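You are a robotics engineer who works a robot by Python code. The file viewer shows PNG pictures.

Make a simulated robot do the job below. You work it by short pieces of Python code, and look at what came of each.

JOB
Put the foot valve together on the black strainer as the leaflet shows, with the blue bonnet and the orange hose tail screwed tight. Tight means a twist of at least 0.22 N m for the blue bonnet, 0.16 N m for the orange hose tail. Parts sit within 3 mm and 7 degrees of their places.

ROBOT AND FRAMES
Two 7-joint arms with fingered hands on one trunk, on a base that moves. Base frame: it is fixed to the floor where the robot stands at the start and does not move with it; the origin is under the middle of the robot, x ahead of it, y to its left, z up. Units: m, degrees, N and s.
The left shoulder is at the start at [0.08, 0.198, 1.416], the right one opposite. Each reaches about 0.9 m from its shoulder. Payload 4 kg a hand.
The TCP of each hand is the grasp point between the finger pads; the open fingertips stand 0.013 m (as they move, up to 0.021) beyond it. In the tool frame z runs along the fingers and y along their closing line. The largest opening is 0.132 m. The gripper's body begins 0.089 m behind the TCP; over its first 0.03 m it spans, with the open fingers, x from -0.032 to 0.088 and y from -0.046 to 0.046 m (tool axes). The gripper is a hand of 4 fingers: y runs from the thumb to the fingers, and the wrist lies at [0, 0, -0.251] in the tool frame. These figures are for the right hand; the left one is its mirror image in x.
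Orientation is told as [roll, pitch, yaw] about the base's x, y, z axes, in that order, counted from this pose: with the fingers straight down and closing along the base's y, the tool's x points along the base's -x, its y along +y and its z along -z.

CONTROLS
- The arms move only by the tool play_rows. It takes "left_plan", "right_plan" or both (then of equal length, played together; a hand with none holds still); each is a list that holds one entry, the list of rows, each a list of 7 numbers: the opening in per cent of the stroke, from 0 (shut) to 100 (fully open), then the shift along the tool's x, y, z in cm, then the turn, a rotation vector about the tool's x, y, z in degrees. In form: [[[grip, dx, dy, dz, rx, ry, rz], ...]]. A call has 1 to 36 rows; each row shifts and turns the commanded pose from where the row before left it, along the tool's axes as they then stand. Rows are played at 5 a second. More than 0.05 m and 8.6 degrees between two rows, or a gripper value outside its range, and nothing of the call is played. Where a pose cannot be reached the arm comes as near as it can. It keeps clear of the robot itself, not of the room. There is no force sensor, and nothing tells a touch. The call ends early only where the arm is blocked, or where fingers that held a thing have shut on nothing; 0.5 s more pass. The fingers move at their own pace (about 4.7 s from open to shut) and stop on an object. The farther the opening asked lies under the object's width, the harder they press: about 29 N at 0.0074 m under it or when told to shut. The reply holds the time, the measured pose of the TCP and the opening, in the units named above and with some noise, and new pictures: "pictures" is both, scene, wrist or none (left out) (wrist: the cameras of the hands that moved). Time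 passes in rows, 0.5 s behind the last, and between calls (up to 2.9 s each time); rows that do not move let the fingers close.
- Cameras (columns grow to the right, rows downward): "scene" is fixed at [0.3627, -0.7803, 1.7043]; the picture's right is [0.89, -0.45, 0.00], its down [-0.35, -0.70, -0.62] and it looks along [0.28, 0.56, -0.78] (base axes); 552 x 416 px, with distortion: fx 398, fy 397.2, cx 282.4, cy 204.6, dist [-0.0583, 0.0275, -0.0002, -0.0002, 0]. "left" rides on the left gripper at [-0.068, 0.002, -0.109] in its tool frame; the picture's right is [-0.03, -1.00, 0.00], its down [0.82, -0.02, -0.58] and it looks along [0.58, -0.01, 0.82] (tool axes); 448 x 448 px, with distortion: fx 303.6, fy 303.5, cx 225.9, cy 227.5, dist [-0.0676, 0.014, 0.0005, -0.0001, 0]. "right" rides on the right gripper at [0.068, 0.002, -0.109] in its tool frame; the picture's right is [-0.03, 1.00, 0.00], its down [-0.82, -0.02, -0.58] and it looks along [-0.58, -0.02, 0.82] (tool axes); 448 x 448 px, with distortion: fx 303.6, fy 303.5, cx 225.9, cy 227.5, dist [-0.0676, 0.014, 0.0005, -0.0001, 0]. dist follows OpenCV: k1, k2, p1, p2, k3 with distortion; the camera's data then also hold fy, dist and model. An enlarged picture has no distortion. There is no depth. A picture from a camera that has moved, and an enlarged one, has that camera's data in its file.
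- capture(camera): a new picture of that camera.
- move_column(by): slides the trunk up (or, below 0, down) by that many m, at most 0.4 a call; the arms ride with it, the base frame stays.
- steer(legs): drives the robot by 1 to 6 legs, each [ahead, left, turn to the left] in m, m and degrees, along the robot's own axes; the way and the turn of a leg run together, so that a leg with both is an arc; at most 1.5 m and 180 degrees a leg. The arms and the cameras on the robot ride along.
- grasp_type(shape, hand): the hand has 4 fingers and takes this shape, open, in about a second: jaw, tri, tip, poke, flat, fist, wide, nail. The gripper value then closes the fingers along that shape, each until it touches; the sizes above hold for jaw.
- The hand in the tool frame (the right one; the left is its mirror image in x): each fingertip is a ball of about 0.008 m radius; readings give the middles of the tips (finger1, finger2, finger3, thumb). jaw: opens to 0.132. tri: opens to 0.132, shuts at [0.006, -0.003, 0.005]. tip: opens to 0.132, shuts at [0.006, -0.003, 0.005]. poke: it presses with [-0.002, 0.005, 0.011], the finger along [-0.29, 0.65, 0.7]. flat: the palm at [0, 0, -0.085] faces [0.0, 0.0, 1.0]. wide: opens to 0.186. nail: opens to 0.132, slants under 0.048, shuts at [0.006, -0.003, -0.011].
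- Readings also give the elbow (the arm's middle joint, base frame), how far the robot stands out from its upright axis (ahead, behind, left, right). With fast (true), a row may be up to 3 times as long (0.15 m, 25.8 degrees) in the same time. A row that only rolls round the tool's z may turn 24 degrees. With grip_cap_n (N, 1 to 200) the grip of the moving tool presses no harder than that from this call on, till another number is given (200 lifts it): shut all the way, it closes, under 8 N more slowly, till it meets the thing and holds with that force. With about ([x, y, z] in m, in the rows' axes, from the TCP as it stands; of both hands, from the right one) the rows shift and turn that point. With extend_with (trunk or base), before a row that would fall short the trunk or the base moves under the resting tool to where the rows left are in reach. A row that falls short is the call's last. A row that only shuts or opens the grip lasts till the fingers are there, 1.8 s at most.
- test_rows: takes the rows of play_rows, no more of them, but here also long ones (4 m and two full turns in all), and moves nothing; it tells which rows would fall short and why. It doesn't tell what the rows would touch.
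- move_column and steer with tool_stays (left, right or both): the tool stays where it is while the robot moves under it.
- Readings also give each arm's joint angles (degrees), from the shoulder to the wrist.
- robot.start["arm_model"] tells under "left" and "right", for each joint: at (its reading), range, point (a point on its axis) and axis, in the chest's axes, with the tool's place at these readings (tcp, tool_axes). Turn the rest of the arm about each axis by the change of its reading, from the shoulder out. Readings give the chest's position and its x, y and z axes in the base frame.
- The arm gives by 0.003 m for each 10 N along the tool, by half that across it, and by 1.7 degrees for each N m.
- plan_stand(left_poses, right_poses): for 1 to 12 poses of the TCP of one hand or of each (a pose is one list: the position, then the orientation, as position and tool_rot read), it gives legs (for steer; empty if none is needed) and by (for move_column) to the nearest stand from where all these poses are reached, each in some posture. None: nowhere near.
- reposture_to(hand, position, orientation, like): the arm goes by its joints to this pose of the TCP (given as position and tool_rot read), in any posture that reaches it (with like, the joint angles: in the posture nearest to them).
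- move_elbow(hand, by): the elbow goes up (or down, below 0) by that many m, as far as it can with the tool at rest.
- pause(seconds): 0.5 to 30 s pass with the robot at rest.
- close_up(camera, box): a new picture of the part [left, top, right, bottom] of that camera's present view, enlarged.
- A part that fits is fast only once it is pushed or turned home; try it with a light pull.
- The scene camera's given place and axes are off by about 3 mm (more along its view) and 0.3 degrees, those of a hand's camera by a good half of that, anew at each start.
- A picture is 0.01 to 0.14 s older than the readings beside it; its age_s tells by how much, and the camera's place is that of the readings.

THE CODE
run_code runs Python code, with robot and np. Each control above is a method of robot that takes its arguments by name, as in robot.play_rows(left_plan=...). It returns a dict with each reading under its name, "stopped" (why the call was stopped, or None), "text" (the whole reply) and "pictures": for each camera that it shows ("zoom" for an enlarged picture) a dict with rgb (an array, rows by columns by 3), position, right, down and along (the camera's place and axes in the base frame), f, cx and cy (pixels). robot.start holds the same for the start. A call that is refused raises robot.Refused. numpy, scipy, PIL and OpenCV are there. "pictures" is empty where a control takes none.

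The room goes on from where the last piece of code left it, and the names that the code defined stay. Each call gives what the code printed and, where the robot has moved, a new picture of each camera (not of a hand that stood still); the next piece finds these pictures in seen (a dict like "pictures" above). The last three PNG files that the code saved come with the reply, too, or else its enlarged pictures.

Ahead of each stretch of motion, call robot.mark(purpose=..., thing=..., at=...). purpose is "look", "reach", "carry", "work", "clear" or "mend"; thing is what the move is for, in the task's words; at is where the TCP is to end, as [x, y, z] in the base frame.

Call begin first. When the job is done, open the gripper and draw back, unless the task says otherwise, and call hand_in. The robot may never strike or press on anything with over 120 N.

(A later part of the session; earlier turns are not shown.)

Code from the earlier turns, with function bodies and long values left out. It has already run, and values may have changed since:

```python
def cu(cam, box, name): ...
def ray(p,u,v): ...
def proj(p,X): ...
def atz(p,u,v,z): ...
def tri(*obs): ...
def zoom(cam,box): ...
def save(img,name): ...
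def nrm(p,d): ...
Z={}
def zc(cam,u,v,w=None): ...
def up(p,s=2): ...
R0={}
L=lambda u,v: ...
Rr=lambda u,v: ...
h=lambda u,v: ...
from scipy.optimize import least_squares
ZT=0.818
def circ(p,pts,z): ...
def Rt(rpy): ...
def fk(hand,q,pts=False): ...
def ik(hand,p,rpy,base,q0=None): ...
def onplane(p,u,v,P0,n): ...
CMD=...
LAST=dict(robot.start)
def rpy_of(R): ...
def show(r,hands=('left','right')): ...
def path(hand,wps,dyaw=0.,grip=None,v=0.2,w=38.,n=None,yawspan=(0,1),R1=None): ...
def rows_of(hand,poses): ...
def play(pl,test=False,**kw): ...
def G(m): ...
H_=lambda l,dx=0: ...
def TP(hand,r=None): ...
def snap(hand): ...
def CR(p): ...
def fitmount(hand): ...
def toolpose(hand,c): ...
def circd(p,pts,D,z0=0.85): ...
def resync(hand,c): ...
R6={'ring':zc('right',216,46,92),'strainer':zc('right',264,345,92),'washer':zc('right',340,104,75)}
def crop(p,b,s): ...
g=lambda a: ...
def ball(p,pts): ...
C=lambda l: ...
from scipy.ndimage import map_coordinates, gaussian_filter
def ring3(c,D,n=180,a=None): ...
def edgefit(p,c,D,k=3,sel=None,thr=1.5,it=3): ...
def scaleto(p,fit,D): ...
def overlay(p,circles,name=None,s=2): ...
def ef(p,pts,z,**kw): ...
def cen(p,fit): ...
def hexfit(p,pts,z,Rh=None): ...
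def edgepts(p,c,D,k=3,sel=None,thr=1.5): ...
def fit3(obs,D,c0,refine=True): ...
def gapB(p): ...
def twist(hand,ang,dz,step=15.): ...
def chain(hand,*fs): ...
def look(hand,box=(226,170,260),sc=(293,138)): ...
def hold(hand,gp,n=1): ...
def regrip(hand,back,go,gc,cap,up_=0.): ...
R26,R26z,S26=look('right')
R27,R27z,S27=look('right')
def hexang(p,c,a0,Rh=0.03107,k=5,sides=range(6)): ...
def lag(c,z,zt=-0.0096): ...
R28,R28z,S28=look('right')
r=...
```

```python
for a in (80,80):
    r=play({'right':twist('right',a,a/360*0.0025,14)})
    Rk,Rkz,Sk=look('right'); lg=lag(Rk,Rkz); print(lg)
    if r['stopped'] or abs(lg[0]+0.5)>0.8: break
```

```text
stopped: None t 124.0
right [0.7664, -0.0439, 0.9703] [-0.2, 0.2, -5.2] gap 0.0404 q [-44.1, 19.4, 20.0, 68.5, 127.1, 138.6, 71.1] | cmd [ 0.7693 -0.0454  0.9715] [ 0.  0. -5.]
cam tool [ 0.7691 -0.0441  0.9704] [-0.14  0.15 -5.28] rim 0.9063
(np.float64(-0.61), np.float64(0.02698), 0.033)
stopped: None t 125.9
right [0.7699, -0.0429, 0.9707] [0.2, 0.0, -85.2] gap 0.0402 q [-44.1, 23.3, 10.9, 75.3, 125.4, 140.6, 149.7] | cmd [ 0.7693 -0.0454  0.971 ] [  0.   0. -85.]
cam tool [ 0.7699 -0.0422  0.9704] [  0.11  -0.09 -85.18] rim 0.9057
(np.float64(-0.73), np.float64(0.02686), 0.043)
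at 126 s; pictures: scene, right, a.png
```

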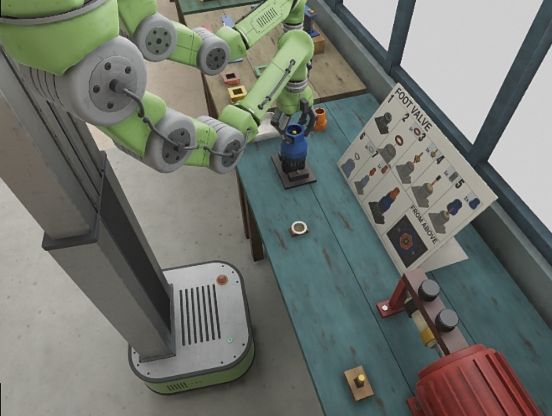

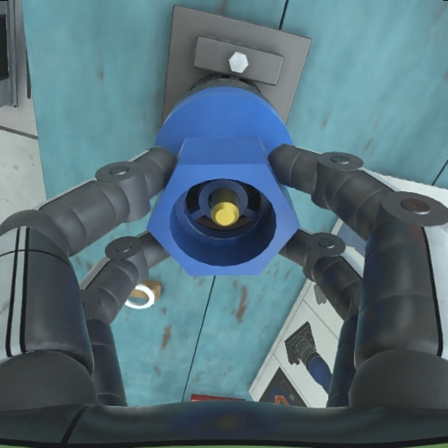

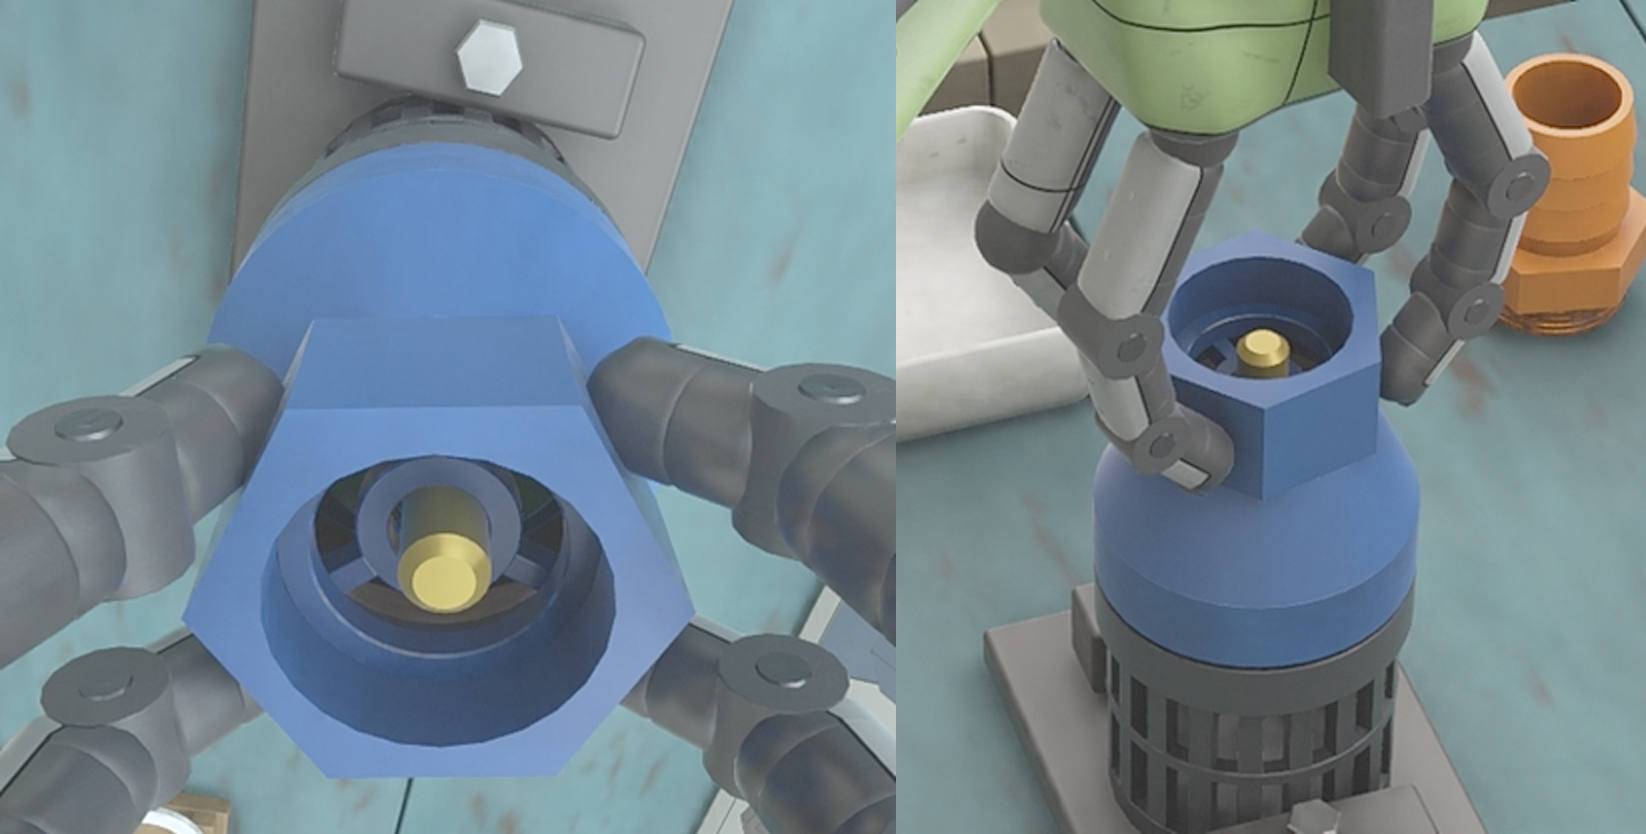

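```python
r=regrip('right',300,G(0.061),G(0.030),14,0.0)
Rk,Rkz,Sk=look('right'); lg0=lag(Rk,Rkz); print(lg0); tot=0
for a in (40,35,35,30,30,25,20,20,20,20):
    r=play({'right':twist('right',a,a/360*0.0025,10)}); tot+=a
    Rk,Rkz,Sk=look('right'); lg=lag(Rk,Rkz); print(tot,lg)
    dy=(r['right_tool_rot'][2]-rpy_of(CMD['right'][1])[2]+180)%360-180
    if r['stopped'] or abs(lg[0]-lg0[0])>0.6 or lg[2]>0.15 or dy>0.55: break
print(r['right_fingertips'])
```

```text
stopped: None t 131.4
right [0.77, -0.044, 0.9715] [0.1, -0.2, -145.0] gap 0.0397 q [-44.0, 8.6, 48.1, 44.4, 135.2, 126.2, -140.8] | cmd [ 0.7693 -0.0454  0.971 ] [   0.    0. -145.]
cam tool [ 0.7696 -0.0441  0.9712] [   0.16   -0.19 -144.9 ] rim 0.9057
(np.float64(-0.89), np.float64(0.02678), 0.053)
stopped: None t 132.7
right [0.7697, -0.0445, 0.9712] [0.2, -0.1, 175.0] gap 0.0397 q [-44.0, 10.2, 42.9, 49.5, 133.6, 128.9, -102.6] | cmd [ 0.7693 -0.0454  0.9707] [  0.   0. 175.]
cam tool [ 0.7692 -0.0451  0.9692] [  0.21  -0.16 174.97] rim 0.9055
40 (np.float64(-0.7), np.float64(0.02684), 0.034)
stopped: None t 134.1
right [0.7688, -0.0443, 0.9696] [0.4, -0.1, 139.9] gap 0.0398 q [-44.0, 12.2, 38.1, 53.5, 132.1, 131.2, -68.9] | cmd [ 0.7693 -0.0454  0.9705] [  0.   0. 140.]
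cam tool [ 0.7689 -0.0447  0.9695] [  0.42   0.02 139.92] rim 0.90525
75 (np.float64(-0.77), np.float64(0.02682), 0.052)
stopped: None t 135.5
right [0.7686, -0.0443, 0.9694] [0.3, 0.3, 104.8] gap 0.0398 q [-44.1, 13.9, 33.5, 57.6, 130.5, 133.2, -35.1] | cmd [ 0.7693 -0.0454  0.9702] [  0.   0. 105.]
cam tool [ 0.7698 -0.0449  0.9691] [  0.17   0.47 104.69] rim 0.90525
110 (np.float64(-0.73), np.float64(0.02685), 0.054)
stopped: None t 136.6
right [0.7684, -0.0444, 0.9691] [0.2, 0.2, 75.0] gap 0.0398 q [-43.8, 15.5, 29.5, 60.9, 129.9, 134.7, -6.5] | cmd [ 0.7693 -0.0454  0.97  ] [ 0.  0. 75.]
cam tool [ 0.768  -0.0447  0.9691] [ 0.37  0.06 75.08] rim 0.9051
140 (np.float64(-0.86), np.float64(0.02688), 0.036)
stopped: None t 137.7
right [0.7676, -0.0445, 0.968] [0.1, 0.2, 45.1] gap 0.04 q [-43.9, 17.0, 25.6, 64.1, 128.8, 136.1, 22.5] | cmd [ 0.7693 -0.0454  0.9698] [ 0.  0. 45.]
cam tool [ 0.7681 -0.0451  0.9688] [ 0.05  0.28 45.13] rim 0.9048
170 (np.float64(-0.7), np.float64(0.0269), 0.038)
stopped: None t 138.9
right [0.7674, -0.0441, 0.9678] [-0.2, 0.2, 20.6] gap 0.04 q [-44.1, 18.3, 22.4, 66.6, 128.0, 137.1, 46.5] | cmd [ 0.7693 -0.0454  0.9696] [ 0.  0. 20.]
cam tool [ 0.7687 -0.0439  0.9695] [-0.16  0.15 20.5 ] rim 0.9047
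195 (np.float64(0.84), np.float64(0.02692), 0.045)
[[0.0178, 0.0252, 0.0039], [-0.0181, 0.0271, 0.0048], [-0.0182, -0.0264, 0.0044], [0.0179, -0.026, 0.0046]]
at 139 s; pictures: scene, right, a.png
```

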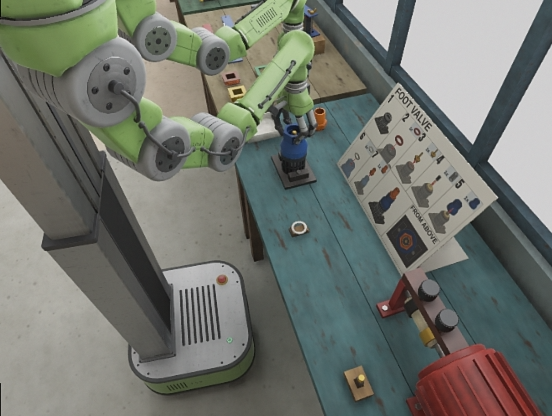

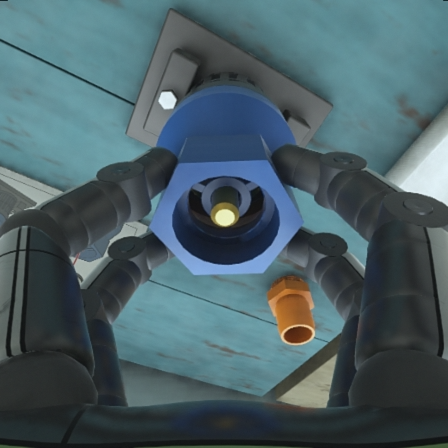

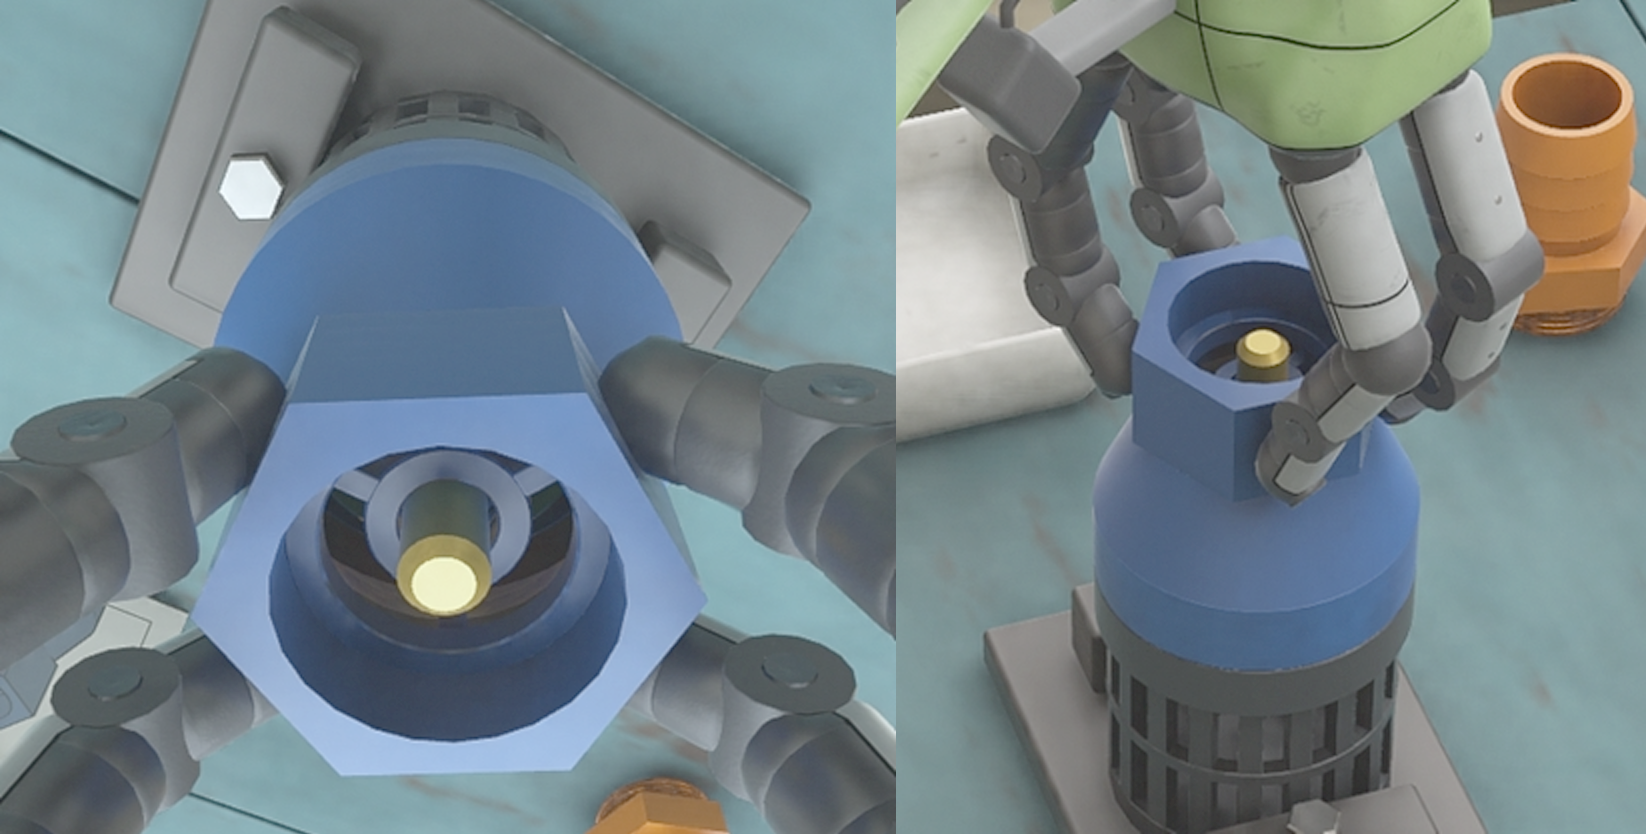

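```python
RA=(Rk,Rkz,Sk)
r=play({'right':twist('right',5,0.0,4)}); print(r['right_fingertips'])
RB=look('right'); print(lag(RB[0],RB[1]))
for X in (RA,RB): print(hexang(X[2],[0.7686,-0.043,0.9786],110,sides=[0,1,5]))
```

```text
stopped: None t 140.0
right [0.7674, -0.0441, 0.9679] [-0.1, 0.5, 16.4] gap 0.04 q [-44.0, 19.0, 21.8, 66.4, 127.8, 137.6, 50.3] | cmd [ 0.7693 -0.0454  0.9696] [ 0.  0. 15.]
[[0.0178, 0.0252, 0.0039], [-0.0181, 0.0271, 0.0048], [-0.0182, -0.0264, 0.0044], [0.0172, -0.027, 0.0045]]
cam tool [ 0.7694 -0.0438  0.9684] [-0.14  0.59 16.46] rim 0.9047
(np.float64(3.4), np.float64(0.0269), 0.039)
(array([  0.7683,  -0.0426,   0.027 , 111.8895]), 0.06)
(array([  0.7684,  -0.0428,   0.0271, 110.022 ]), 0.042)
at 140 s; pictures: scene, right, a.png
```

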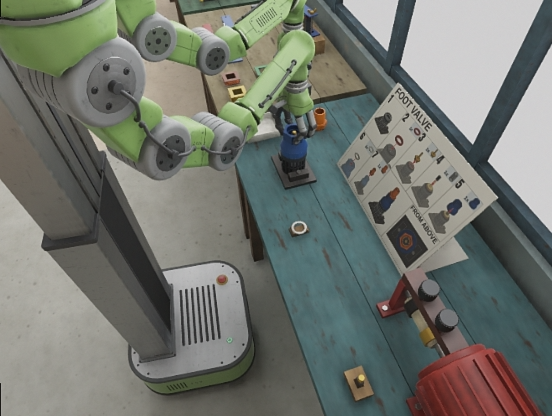

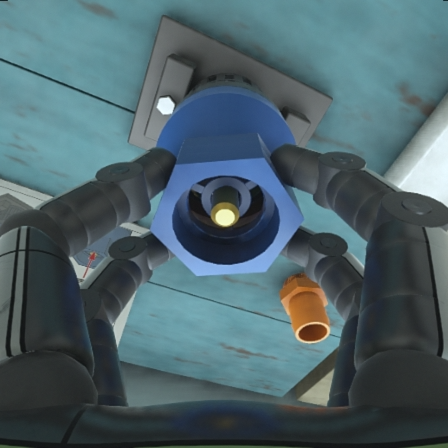

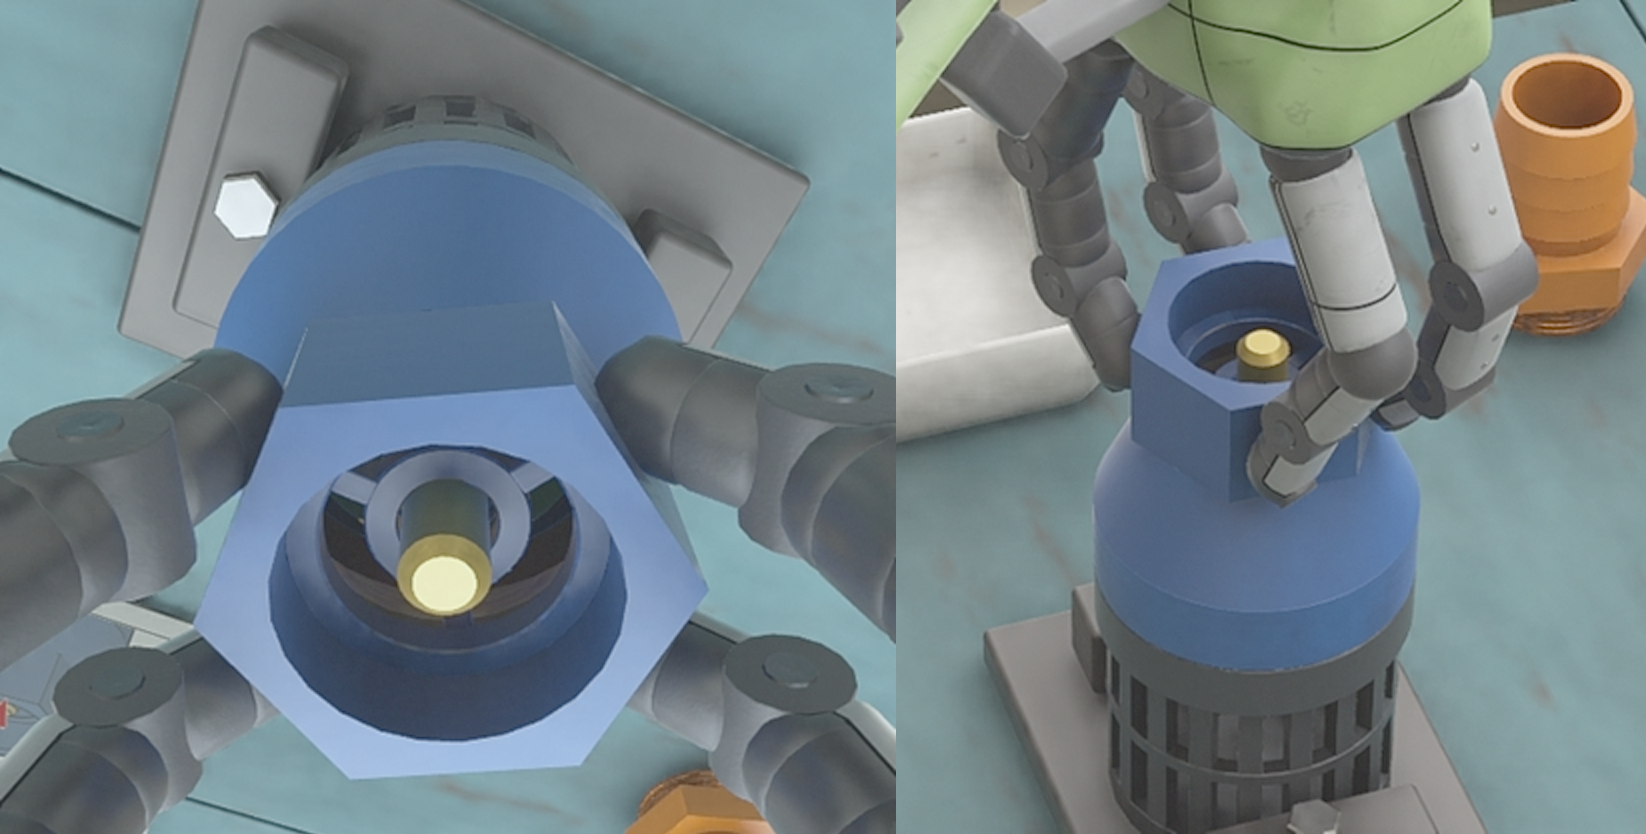

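```python
a,b=[atz(Z['washer'],*L(*q),ZT) for q in [(266,323),(471,268)]]; yw=np.degrees(np.arctan2(*(b-a)[1::-1])); print(yw,np.linalg.norm(b-a))
print(ef(R6['washer'],[(u*2,v*2) for u,v in proj(R6['washer'],ring3([0.677,-0.2525,0.836],0.0416,6))],0.836,k=12))
robot.mark(purpose='clear',thing='blue bonnet',at=[0.769,-0.045,1.005])
r=play({'right':hold('right',G(0.061))})
RC=look('right'); print(hexang(RC[2],[0.7686,-0.043,0.9786],110,sides=[0,1,5]))
robot.mark(purpose='reach',thing='white washer',at=[0.677,-0.2525,0.842])
p0=CMD['right'][0].copy()
pr=path('right',[p0+[0,0,0.03],p0+[-0.01,-0.04,0.042],[0.69,-0.225,0.94],[0.677,-0.2535,0.866]],dyaw=yw-15,yawspan=(0.15,0.9),grip=lambda x:G(0.061) if x<0.2 else G(0.042),v=0.16)
r=play({'right':pr},test=True)
if 'short' not in r['text']:
    r=play({'right':pr}); print(r['right_fingertips'])
    R30=snap('right'); R30z=zc('right',226,190,180); save(up(R30z),'b.png')
```

```text
-8.859203121883889 0.049218886505626766
(array([ 0.6747, -0.2526,  0.836 ]), 0.04194, 141, 180)
stopped: None t 142.2
right [0.7718, -0.0442, 0.9679] [-0.1, -0.1, 15.0] gap 0.0608 q [-44.0, 18.6, 21.6, 67.3, 128.1, 136.9, 52.1] | cmd [ 0.7693 -0.0454  0.9696] [ 0.  0. 15.]
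cam tool [ 0.7709 -0.0449  0.9691] [-0.25 -0.12 14.95] rim 0.9047
(array([  0.7683,  -0.0427,   0.0271, 110.1762]), 0.043)
14 every row is in reach
right fingertips at the last pose, as now bent (base frame): [[0.666, -0.212, 0.86], [0.702, -0.217, 0.859], [0.69, -0.294, 0.861], [0.654, -0.288, 0.86]]
stopped: None t 145.3
right [0.6779, -0.2539, 0.8661] [-0.2, 0.0, -8.7] gap 0.0414 q [-19.8, -8.8, 17.2, 93.1, 134.9, 126.7, 58.5] | cmd [ 0.677  -0.2535  0.866 ] [ 0.    0.   -8.86]
[[0.0176, 0.0289, 0.0047], [-0.0174, 0.0288, 0.0058], [-0.0185, -0.0289, 0.0051], [0.0181, -0.0291, 0.005]]
at 145 s; pictures: scene, right, a.png, b.png
```

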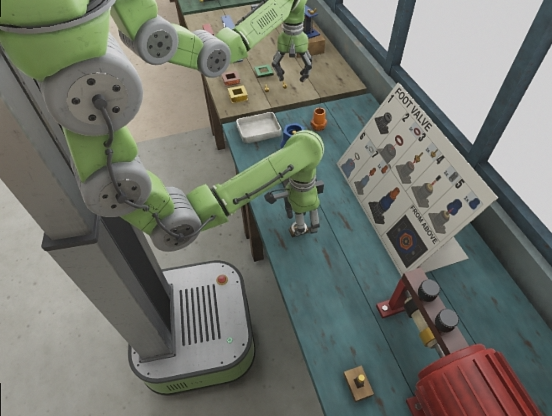

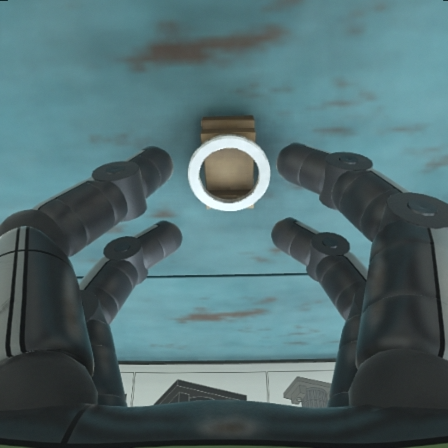

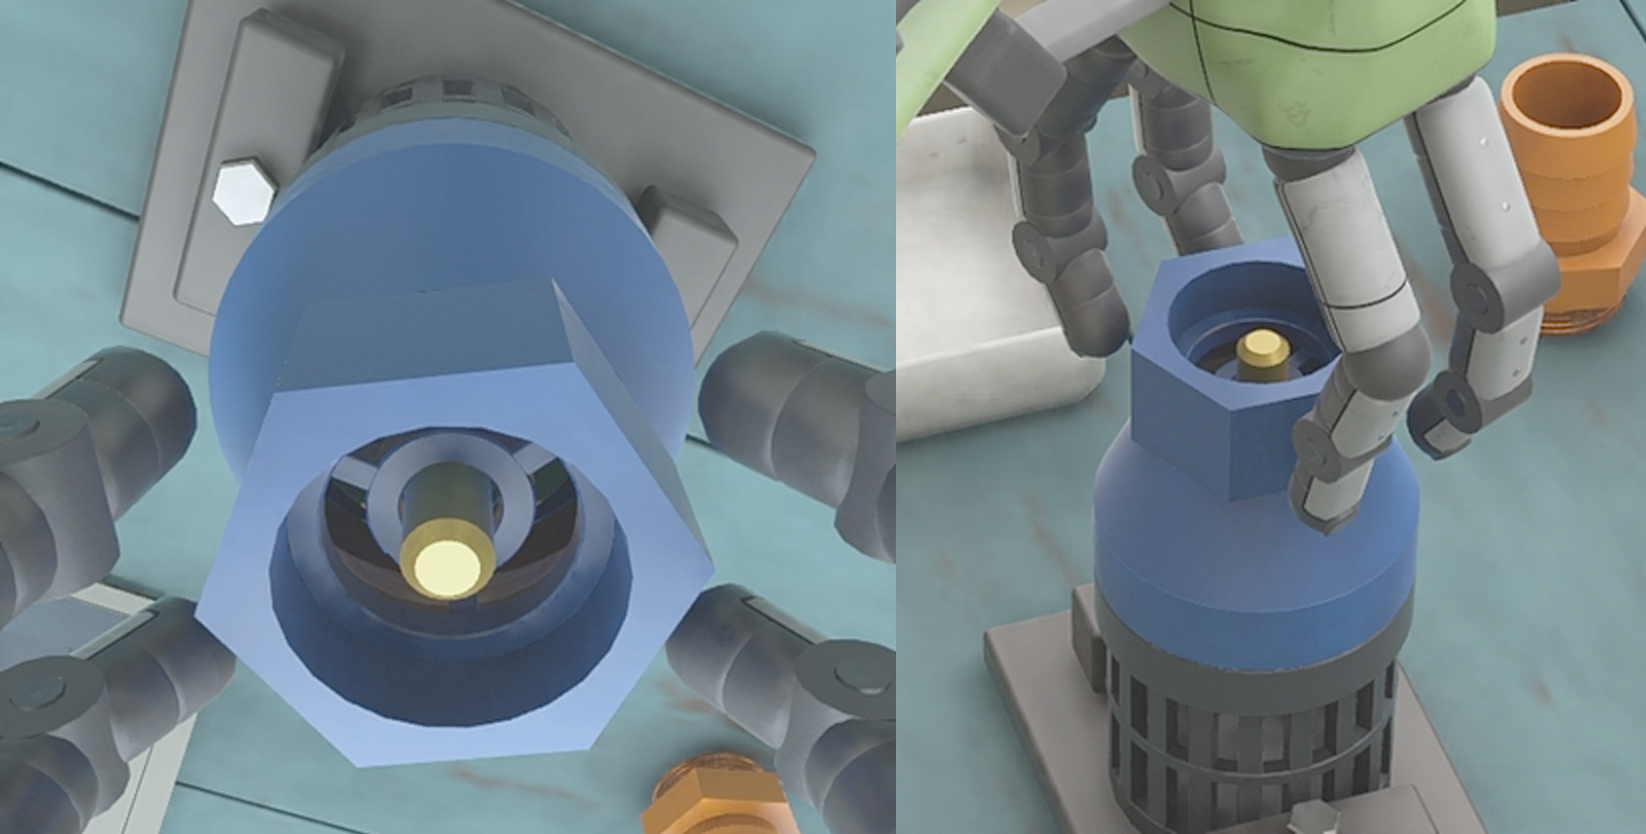

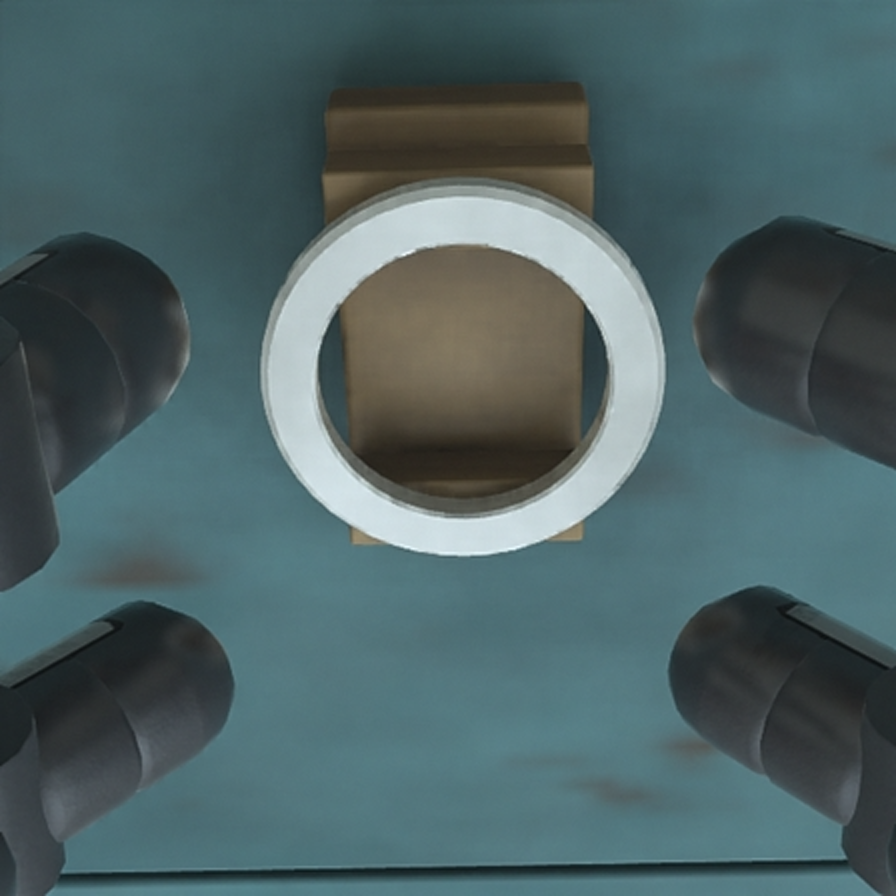

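```python
fitmount('right')
wo=ef(R30z,[(261,370),(463,186),(666,368),(463,556)],0.8355,k=1.5,sel=lambda u,v:v<430)
wf=ef(R30z,[(268,372),(463,195),(660,370),(463,556)],0.836,k=1.5)
print(wo,wf)
pw=Z['washer']; a=circ(pw,[L(*q) for q in [(261,206),(352,131),(445,208),(352,283)]],0.836)
ws=edgefit(pw,a[0],a[1],k=1.5); print(ws)
save(np.hstack([overlay(R30z,[wo,wf],s=4)[300:1200,480:1380],overlay(pw,[ws],s=8)[400:1300,1760:2660]]),'a.png')
X,e=tri(cen(pw,ws),cen(R30z,wf)); print(X,e)
p,R=toolpose('right',R30); print(p,R.T@(X-p),R.T@(scaleto(R30z,wo,0.0416)-p))
w6=ef(R6['washer'],[(u*2,v*2) for u,v in proj(R6['washer'],ring3([0.6747,-0.2526,0.836],0.0419,6))],0.836,k=2)
print(tri(cen(R6['washer'],w6),cen(R30z,wf),(R0['washer'],*h(446,508))))
```

```text
(array([ 0.6764, -0.2526,  0.8355]), 0.0415, 98, 98) (array([ 0.6768, -0.2527,  0.836 ]), 0.04017, 151, 156)
(array([ 0.6775, -0.2514,  0.836 ]), 0.0413, 159, 166)
[ 0.6765 -0.2525  0.8374] [0.0004, 0.0004]
[ 0.6777 -0.2541  0.8659] [0.0014 0.0014 0.0285] [0.0013 0.0013 0.0307]
(array([ 0.6755, -0.2531,  0.8368]), [0.0006, 0.0009, 0.0009])
at 145 s; pictures: a.png
```

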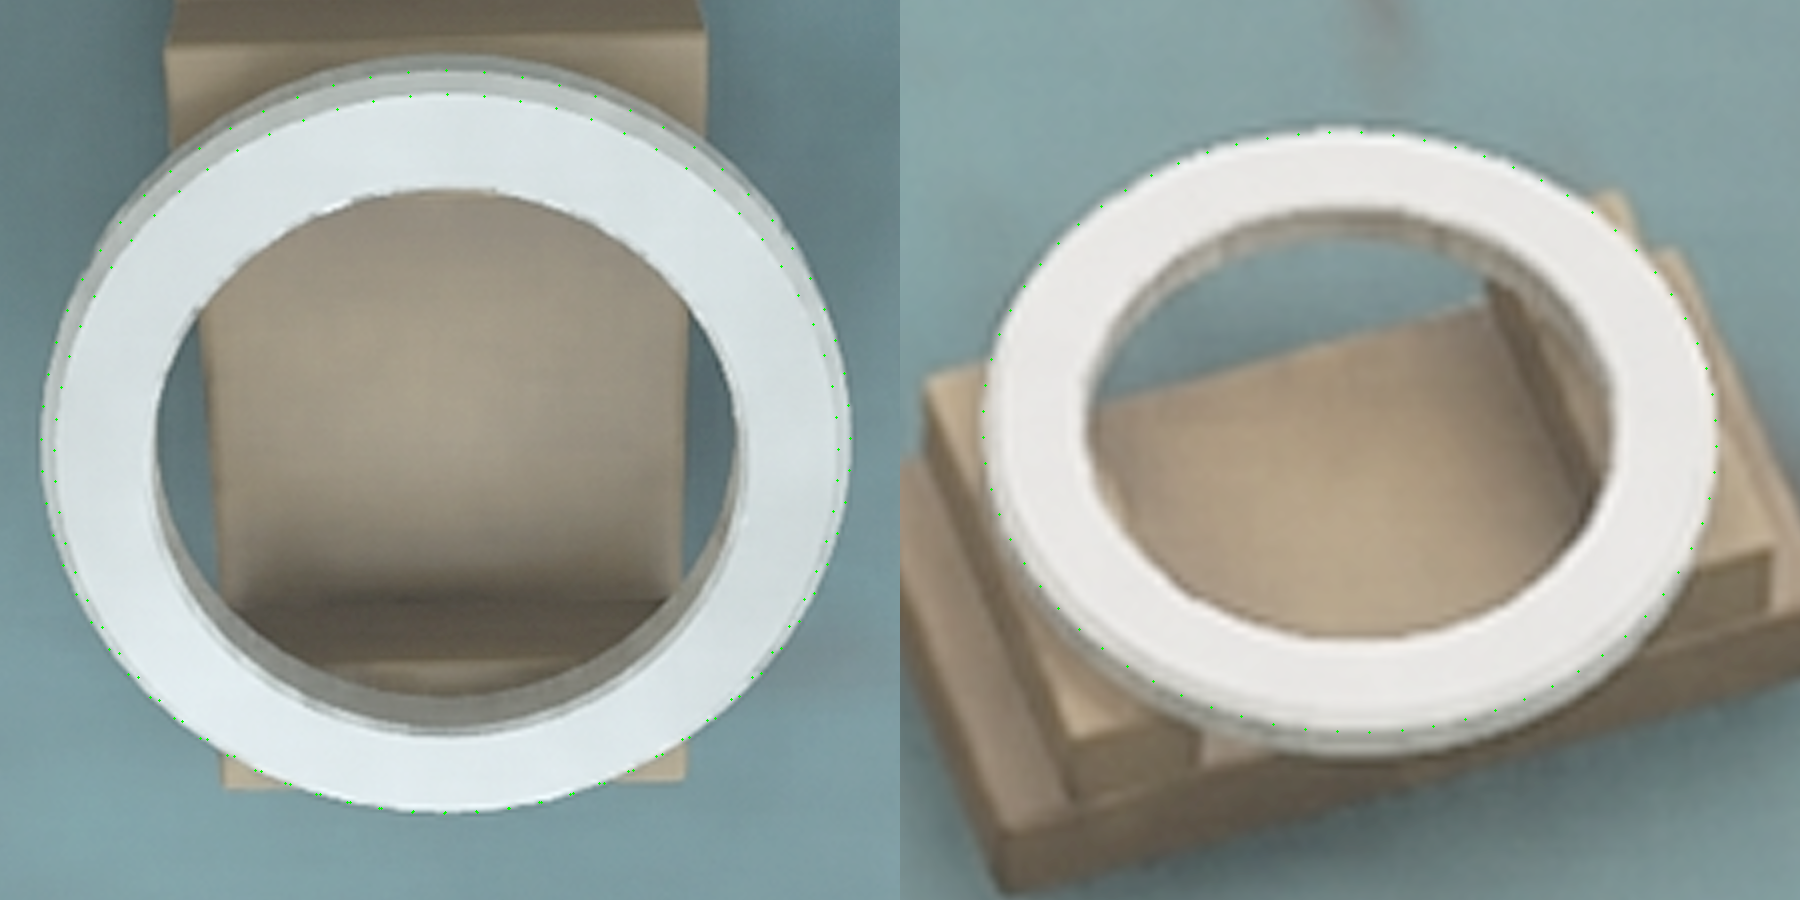

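```python
tr=CMD['right'][0]+CMD['right'][1]@np.array([0.0006,0.0016,0.0254])
pr=path('right',[tr+[0,0,0.012],tr],n=5,grip=G(0.036)); pr+=[pr[-1]]
r=play({'right':pr})
R31=snap('right'); R31z=zc('right',226,200,180); p,R=toolpose('right',R31)
w=edgefit(R31z,p+R@np.array([0.0005,-0.0002,0.004]),0.0400,k=6); w=edgefit(R31z,w[0],w[1],k=2)
rel=R.T@(scaleto(R31z,w,0.0400)-p); print(w,rel); overlay(R31z,[w],'a.png');
```

```text
stopped: None t 146.6
right [0.6768, -0.2516, 0.84] [-0.2, 0.0, -8.7] gap 0.0358 q [-20.4, -7.5, 13.9, 90.7, 139.1, 119.7, 63.2] | cmd [ 0.6767 -0.2518  0.8406] [ 0.    0.   -8.86]
(array([ 0.6775, -0.252 ,  0.8359]), 0.04077, 114, 117) [ 0.0011 -0.0014  0.0019]
at 147 s; pictures: scene, right, a.png
```

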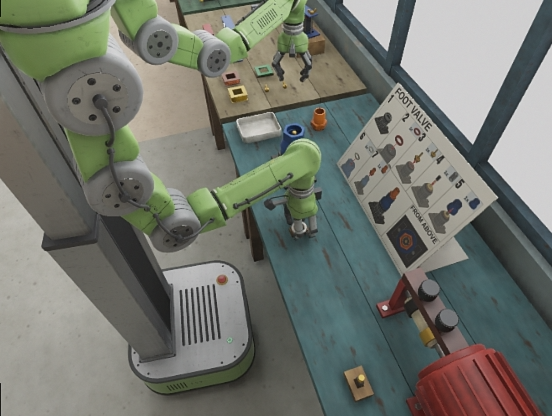

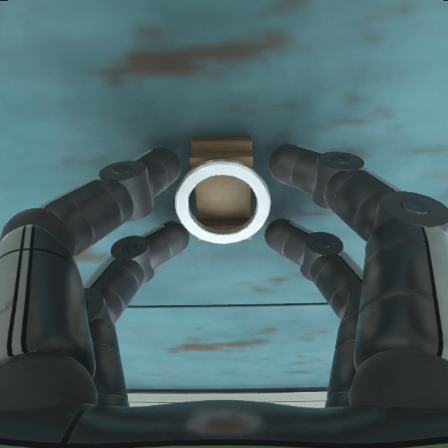

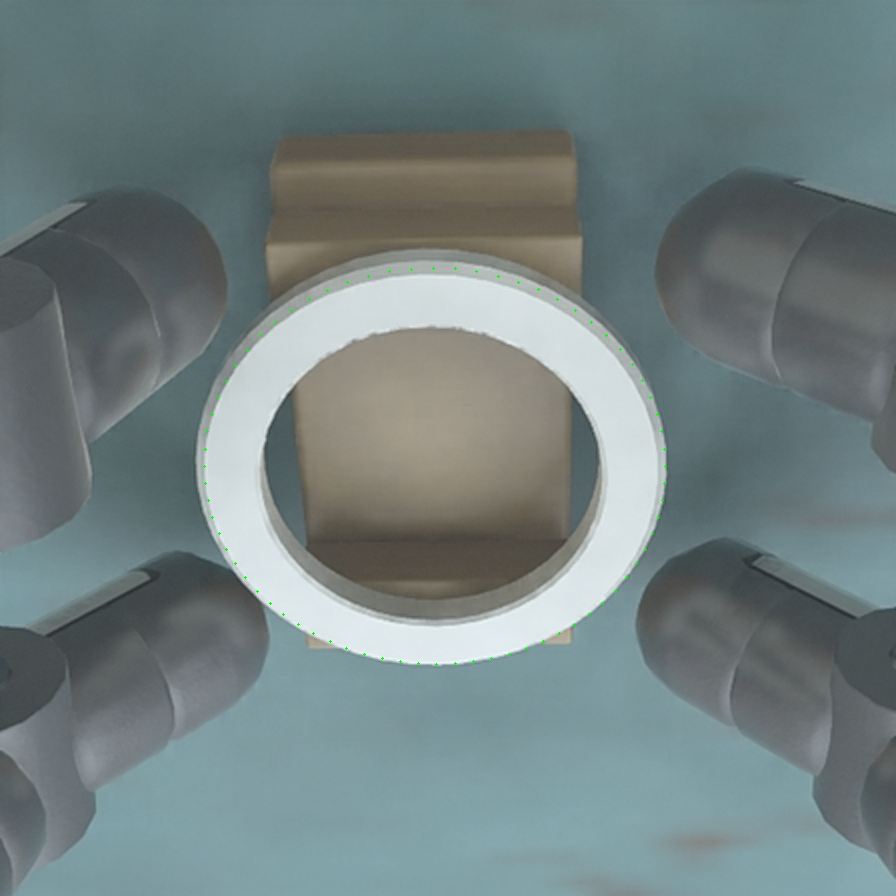

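```python
tr=CMD['right'][0]+CMD['right'][1]@np.array([0.0,-0.0012,-0.0003])
pr=path('right',[tr],n=1); pr+=[(pr[-1][0],pr[-1][1],G(0.018))]*2
r=play({'right':pr},grip_cap_n=5); print(r['right_fingertips'])
robot.mark(purpose='carry',thing='white washer',at=[0.769,-0.044,0.995])
r=play({'right':path('right',[tr+[0,0,0.022]],n=4)}); print(r['right_fingertips'])
R32=snap('right'); R32z=zc('right',226,200,180); S32=zc('scene',300,220)
save(np.hstack([up(R32z)[31:865],up(S32)[:,200:950]]),'a.png')
```

```text
stopped: None t 148.0
right [0.6781, -0.252, 0.8402] [-0.2, -0.1, -8.6] gap 0.0231 q [-20.2, -7.5, 14.0, 90.7, 139.0, 119.8, 62.9] | cmd [ 0.6765 -0.253   0.8409] [ 0.    0.   -8.86]
[[0.0182, 0.0192, 0.0054], [-0.0176, 0.019, 0.0057], [-0.0184, -0.0183, 0.0046], [0.0187, -0.0188, 0.0046]]
stopped: None t 149.3
right [0.6762, -0.2529, 0.863] [-0.2, -0.1, -8.7] gap 0.0233 q [-20.3, -8.8, 16.8, 93.0, 135.5, 125.6, 59.5] | cmd [ 0.6765 -0.253   0.8629] [ 0.    0.   -8.86]
[[0.0182, 0.0192, 0.0054], [-0.018, 0.0184, 0.0055], [-0.018, -0.0189, 0.0039], [0.0187, -0.0188, 0.0046]]
at 149 s; pictures: scene, right, a.png
```

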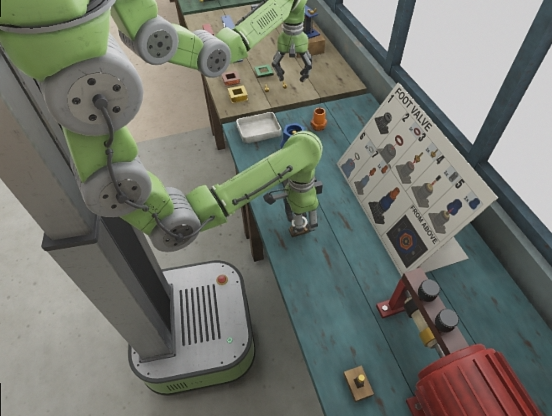

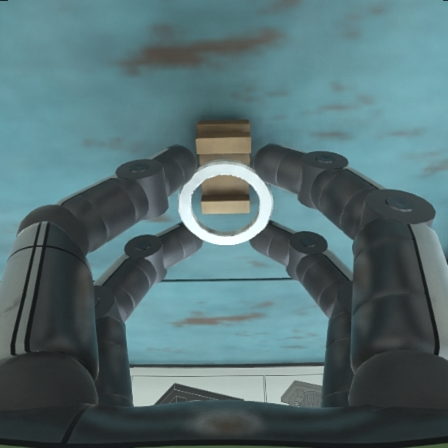

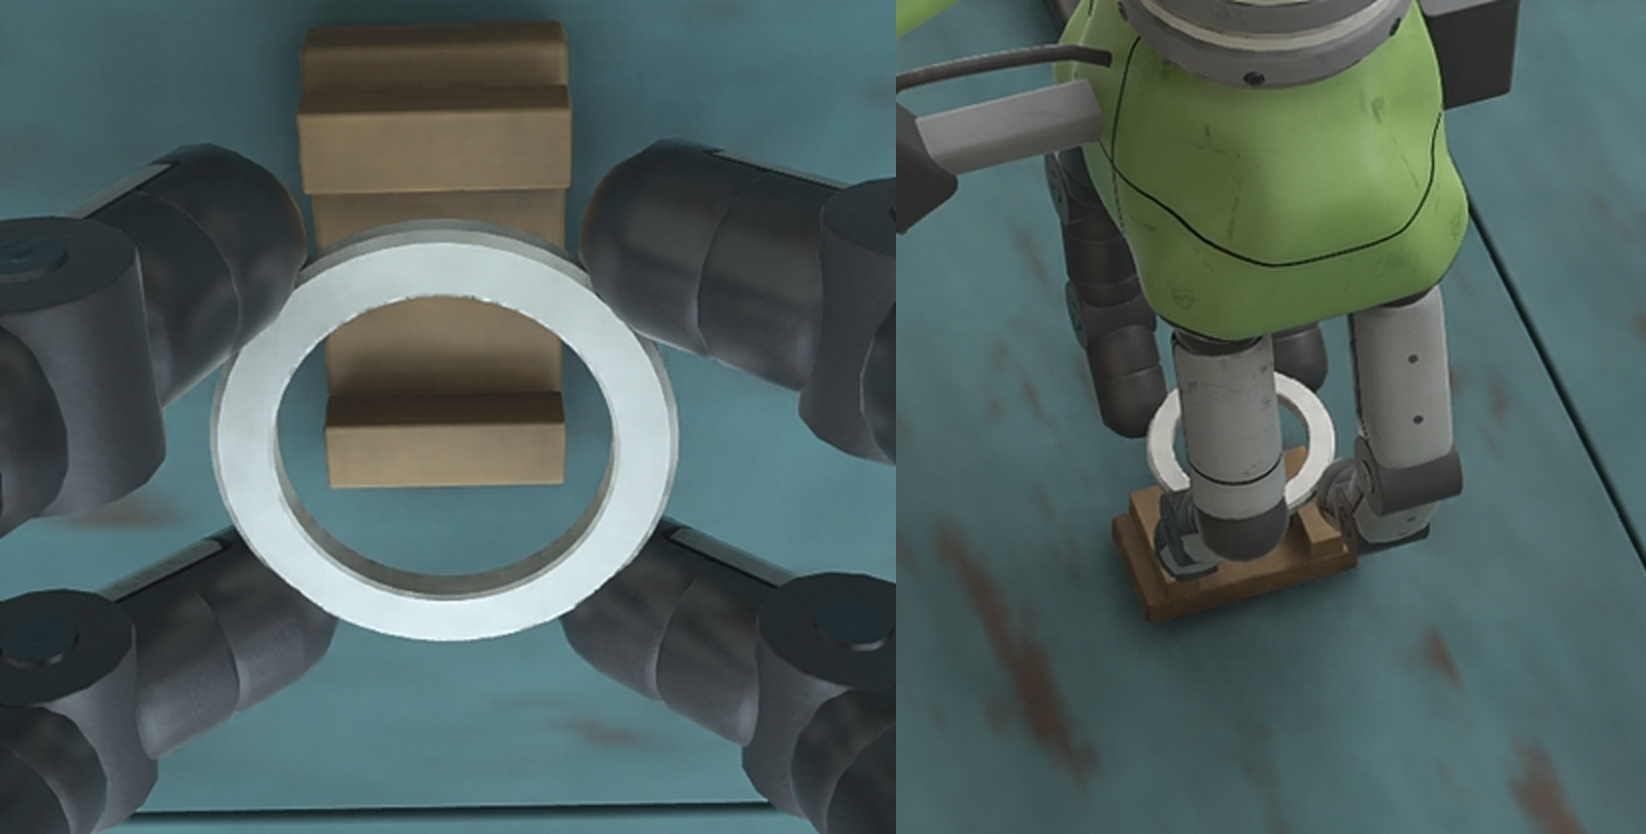

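```python
pr=path('right',[[0.70,-0.205,0.95],[0.75,-0.09,1.012],[0.7688,-0.0445,1.003]],dyaw=28.86,v=0.11)
r=play({'right':pr},test=True)
if 'short' not in r['text']:
    r=play({'right':pr}); print(r['right_fingertips'])
    R33=snap('right'); R33z=zc('right',226,190,180); S33=zc('scene',293,128)
    save(g(up(R33z)),'a.png'); save(g(up(S33,3))[200:1000,400:1300],'b.png')
```

```text
18 every row is in reach
right fingertips at the last pose, as now bent (base frame): [[0.746, -0.032, 0.997], [0.781, -0.02, 0.997], [0.793, -0.055, 0.998], [0.758, -0.068, 0.997]]
stopped: None t 153.3
right [0.7701, -0.0421, 1.002] [-0.1, 0.0, 19.8] gap 0.0224 q [-44.2, 17.1, 29.0, 66.0, 121.0, 146.4, 40.3] | cmd [ 0.7688 -0.0445  1.003 ] [ 0.  0. 20.]
[[0.0182, 0.0192, 0.0054], [-0.018, 0.0184, 0.0055], [-0.0171, -0.0192, 0.0051], [0.0187, -0.0188, 0.0046]]
at 153 s; pictures: scene, right, a.png, b.png
```

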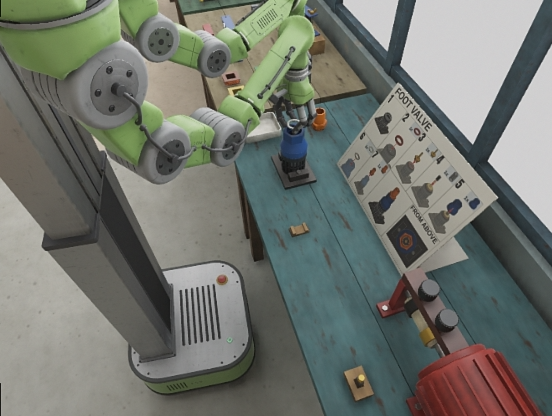

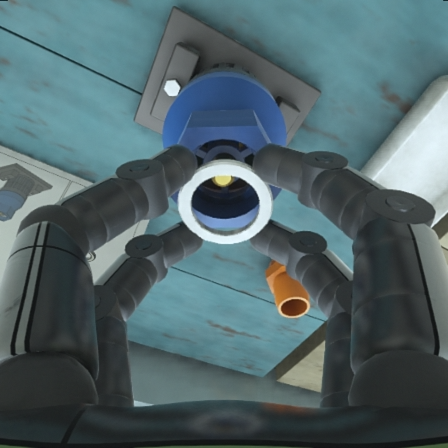

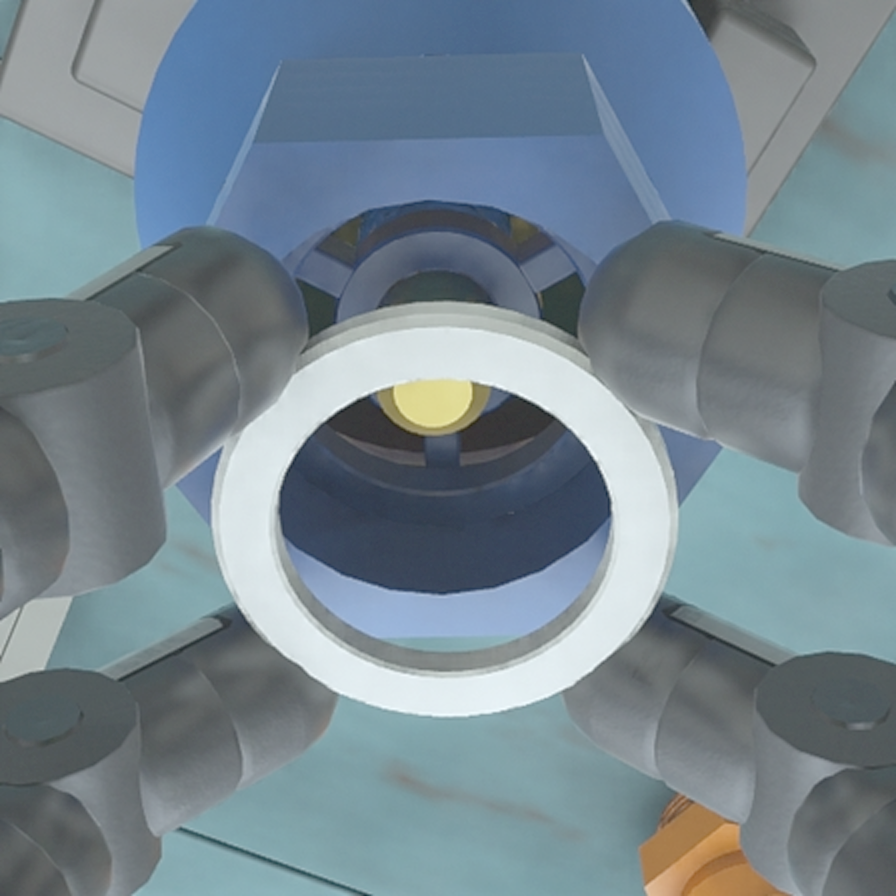

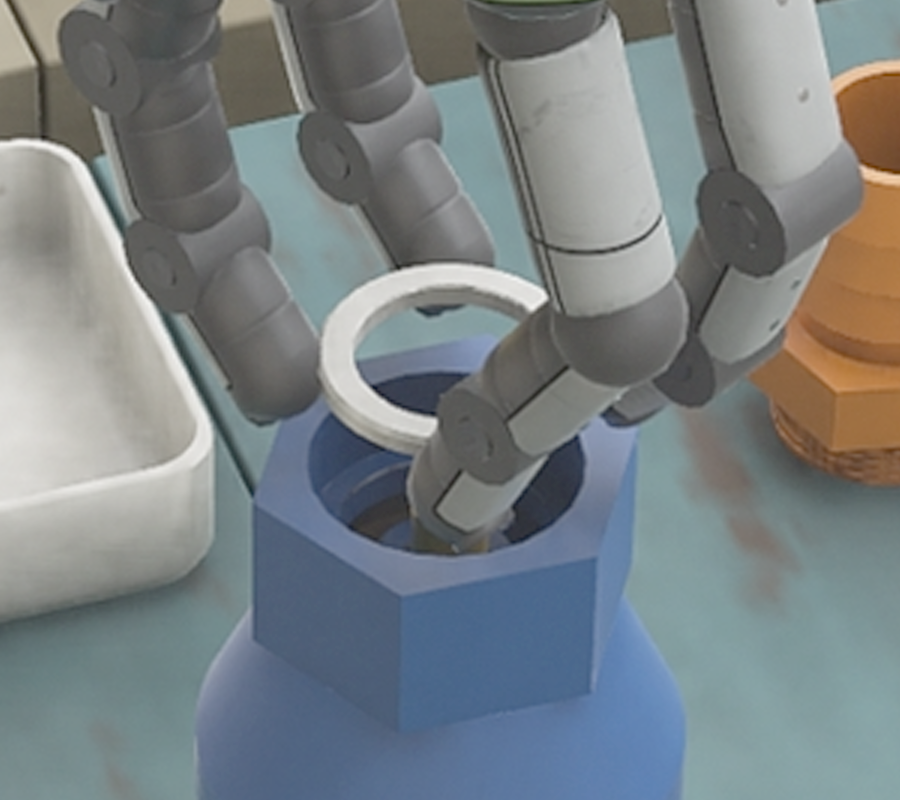

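```python
B3=lambda l:[((u+400)/1.5,(v+200)/1.5) for u,v in l]
def measW(Rz,Sz,zw,zb,init=None):
    if init is None:
        wh=ef(Rz,[(221,520),(444,326),(669,515),(445,717)],zw,k=1.5)
        bh=ef(Rz,[(300,250),(438,201),(580,247),(443,594),(320,560),(570,557)],zb,k=1.5,sel=lambda u,v:(np.abs(u-442)<150))
        wsn=ef(Sz,B3([(324,347),(360,285),(452,264),(540,288),(400,428),(350,402)]),zw,k=1.5,sel=lambda u,v:(u<555)|(v<335))
        bs=ef(Sz,B3([(308,462),(440,372),(584,465),(400,549),(530,540)]),zb,k=1.5)
    else:
        wh=edgefit(Rz,*init[0][:2],k=1.5); bh=edgefit(Rz,*init[1][:2],k=5,sel=lambda u,v:(np.abs(u-442)<150))
        wsn=edgefit(Sz,*init[2][:2],k=2,sel=lambda u,v:(u<555)|(v<360)); bs=init[3]
    W,e1=tri(cen(Rz,wh),cen(Sz,wsn)); B,e2=tri(cen(Rz,bh),cen(Sz,bs))
    print(wh,bh,wsn,bs,sep='\n'); print('tri',W,e1,B,e2,W-B); print('scale',scaleto(Rz,wh,0.0400)-scaleto(Rz,bh,0.04265))
    save(np.hstack([overlay(Rz,[wh,bh])[50:850],overlay(Sz,[wsn,bs],s=3)[200:1000,400:1300]]),'a.png')
    return wh,bh,wsn,bs
M1=measW(R33z,S33,0.999,0.9786)
print(hexang(R33z,[0.7686,-0.043,0.9786],110))
```

```text
(array([ 0.7694, -0.0425,  0.999 ]), 0.03979, 151, 158)
(array([ 0.7678, -0.0439,  0.9786]), 0.04262, 83, 83)
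(array([ 0.7696, -0.041 ,  0.999 ]), 0.04022, 102, 110)
(array([ 0.7682, -0.0425,  0.9786]), 0.04254, 145, 154)
tri [ 0.7685 -0.0428  1.0006] [0.0, 0.0] [ 0.7673 -0.0441  0.98  ] [0.0001, 0.0001] [0.0013 0.0013 0.0206]
scale [0.0019 0.0015 0.0199]
(array([  0.7691,  -0.0423,   0.0269, 110.032 ]), 0.205)
at 153 s; pictures: a.png
```

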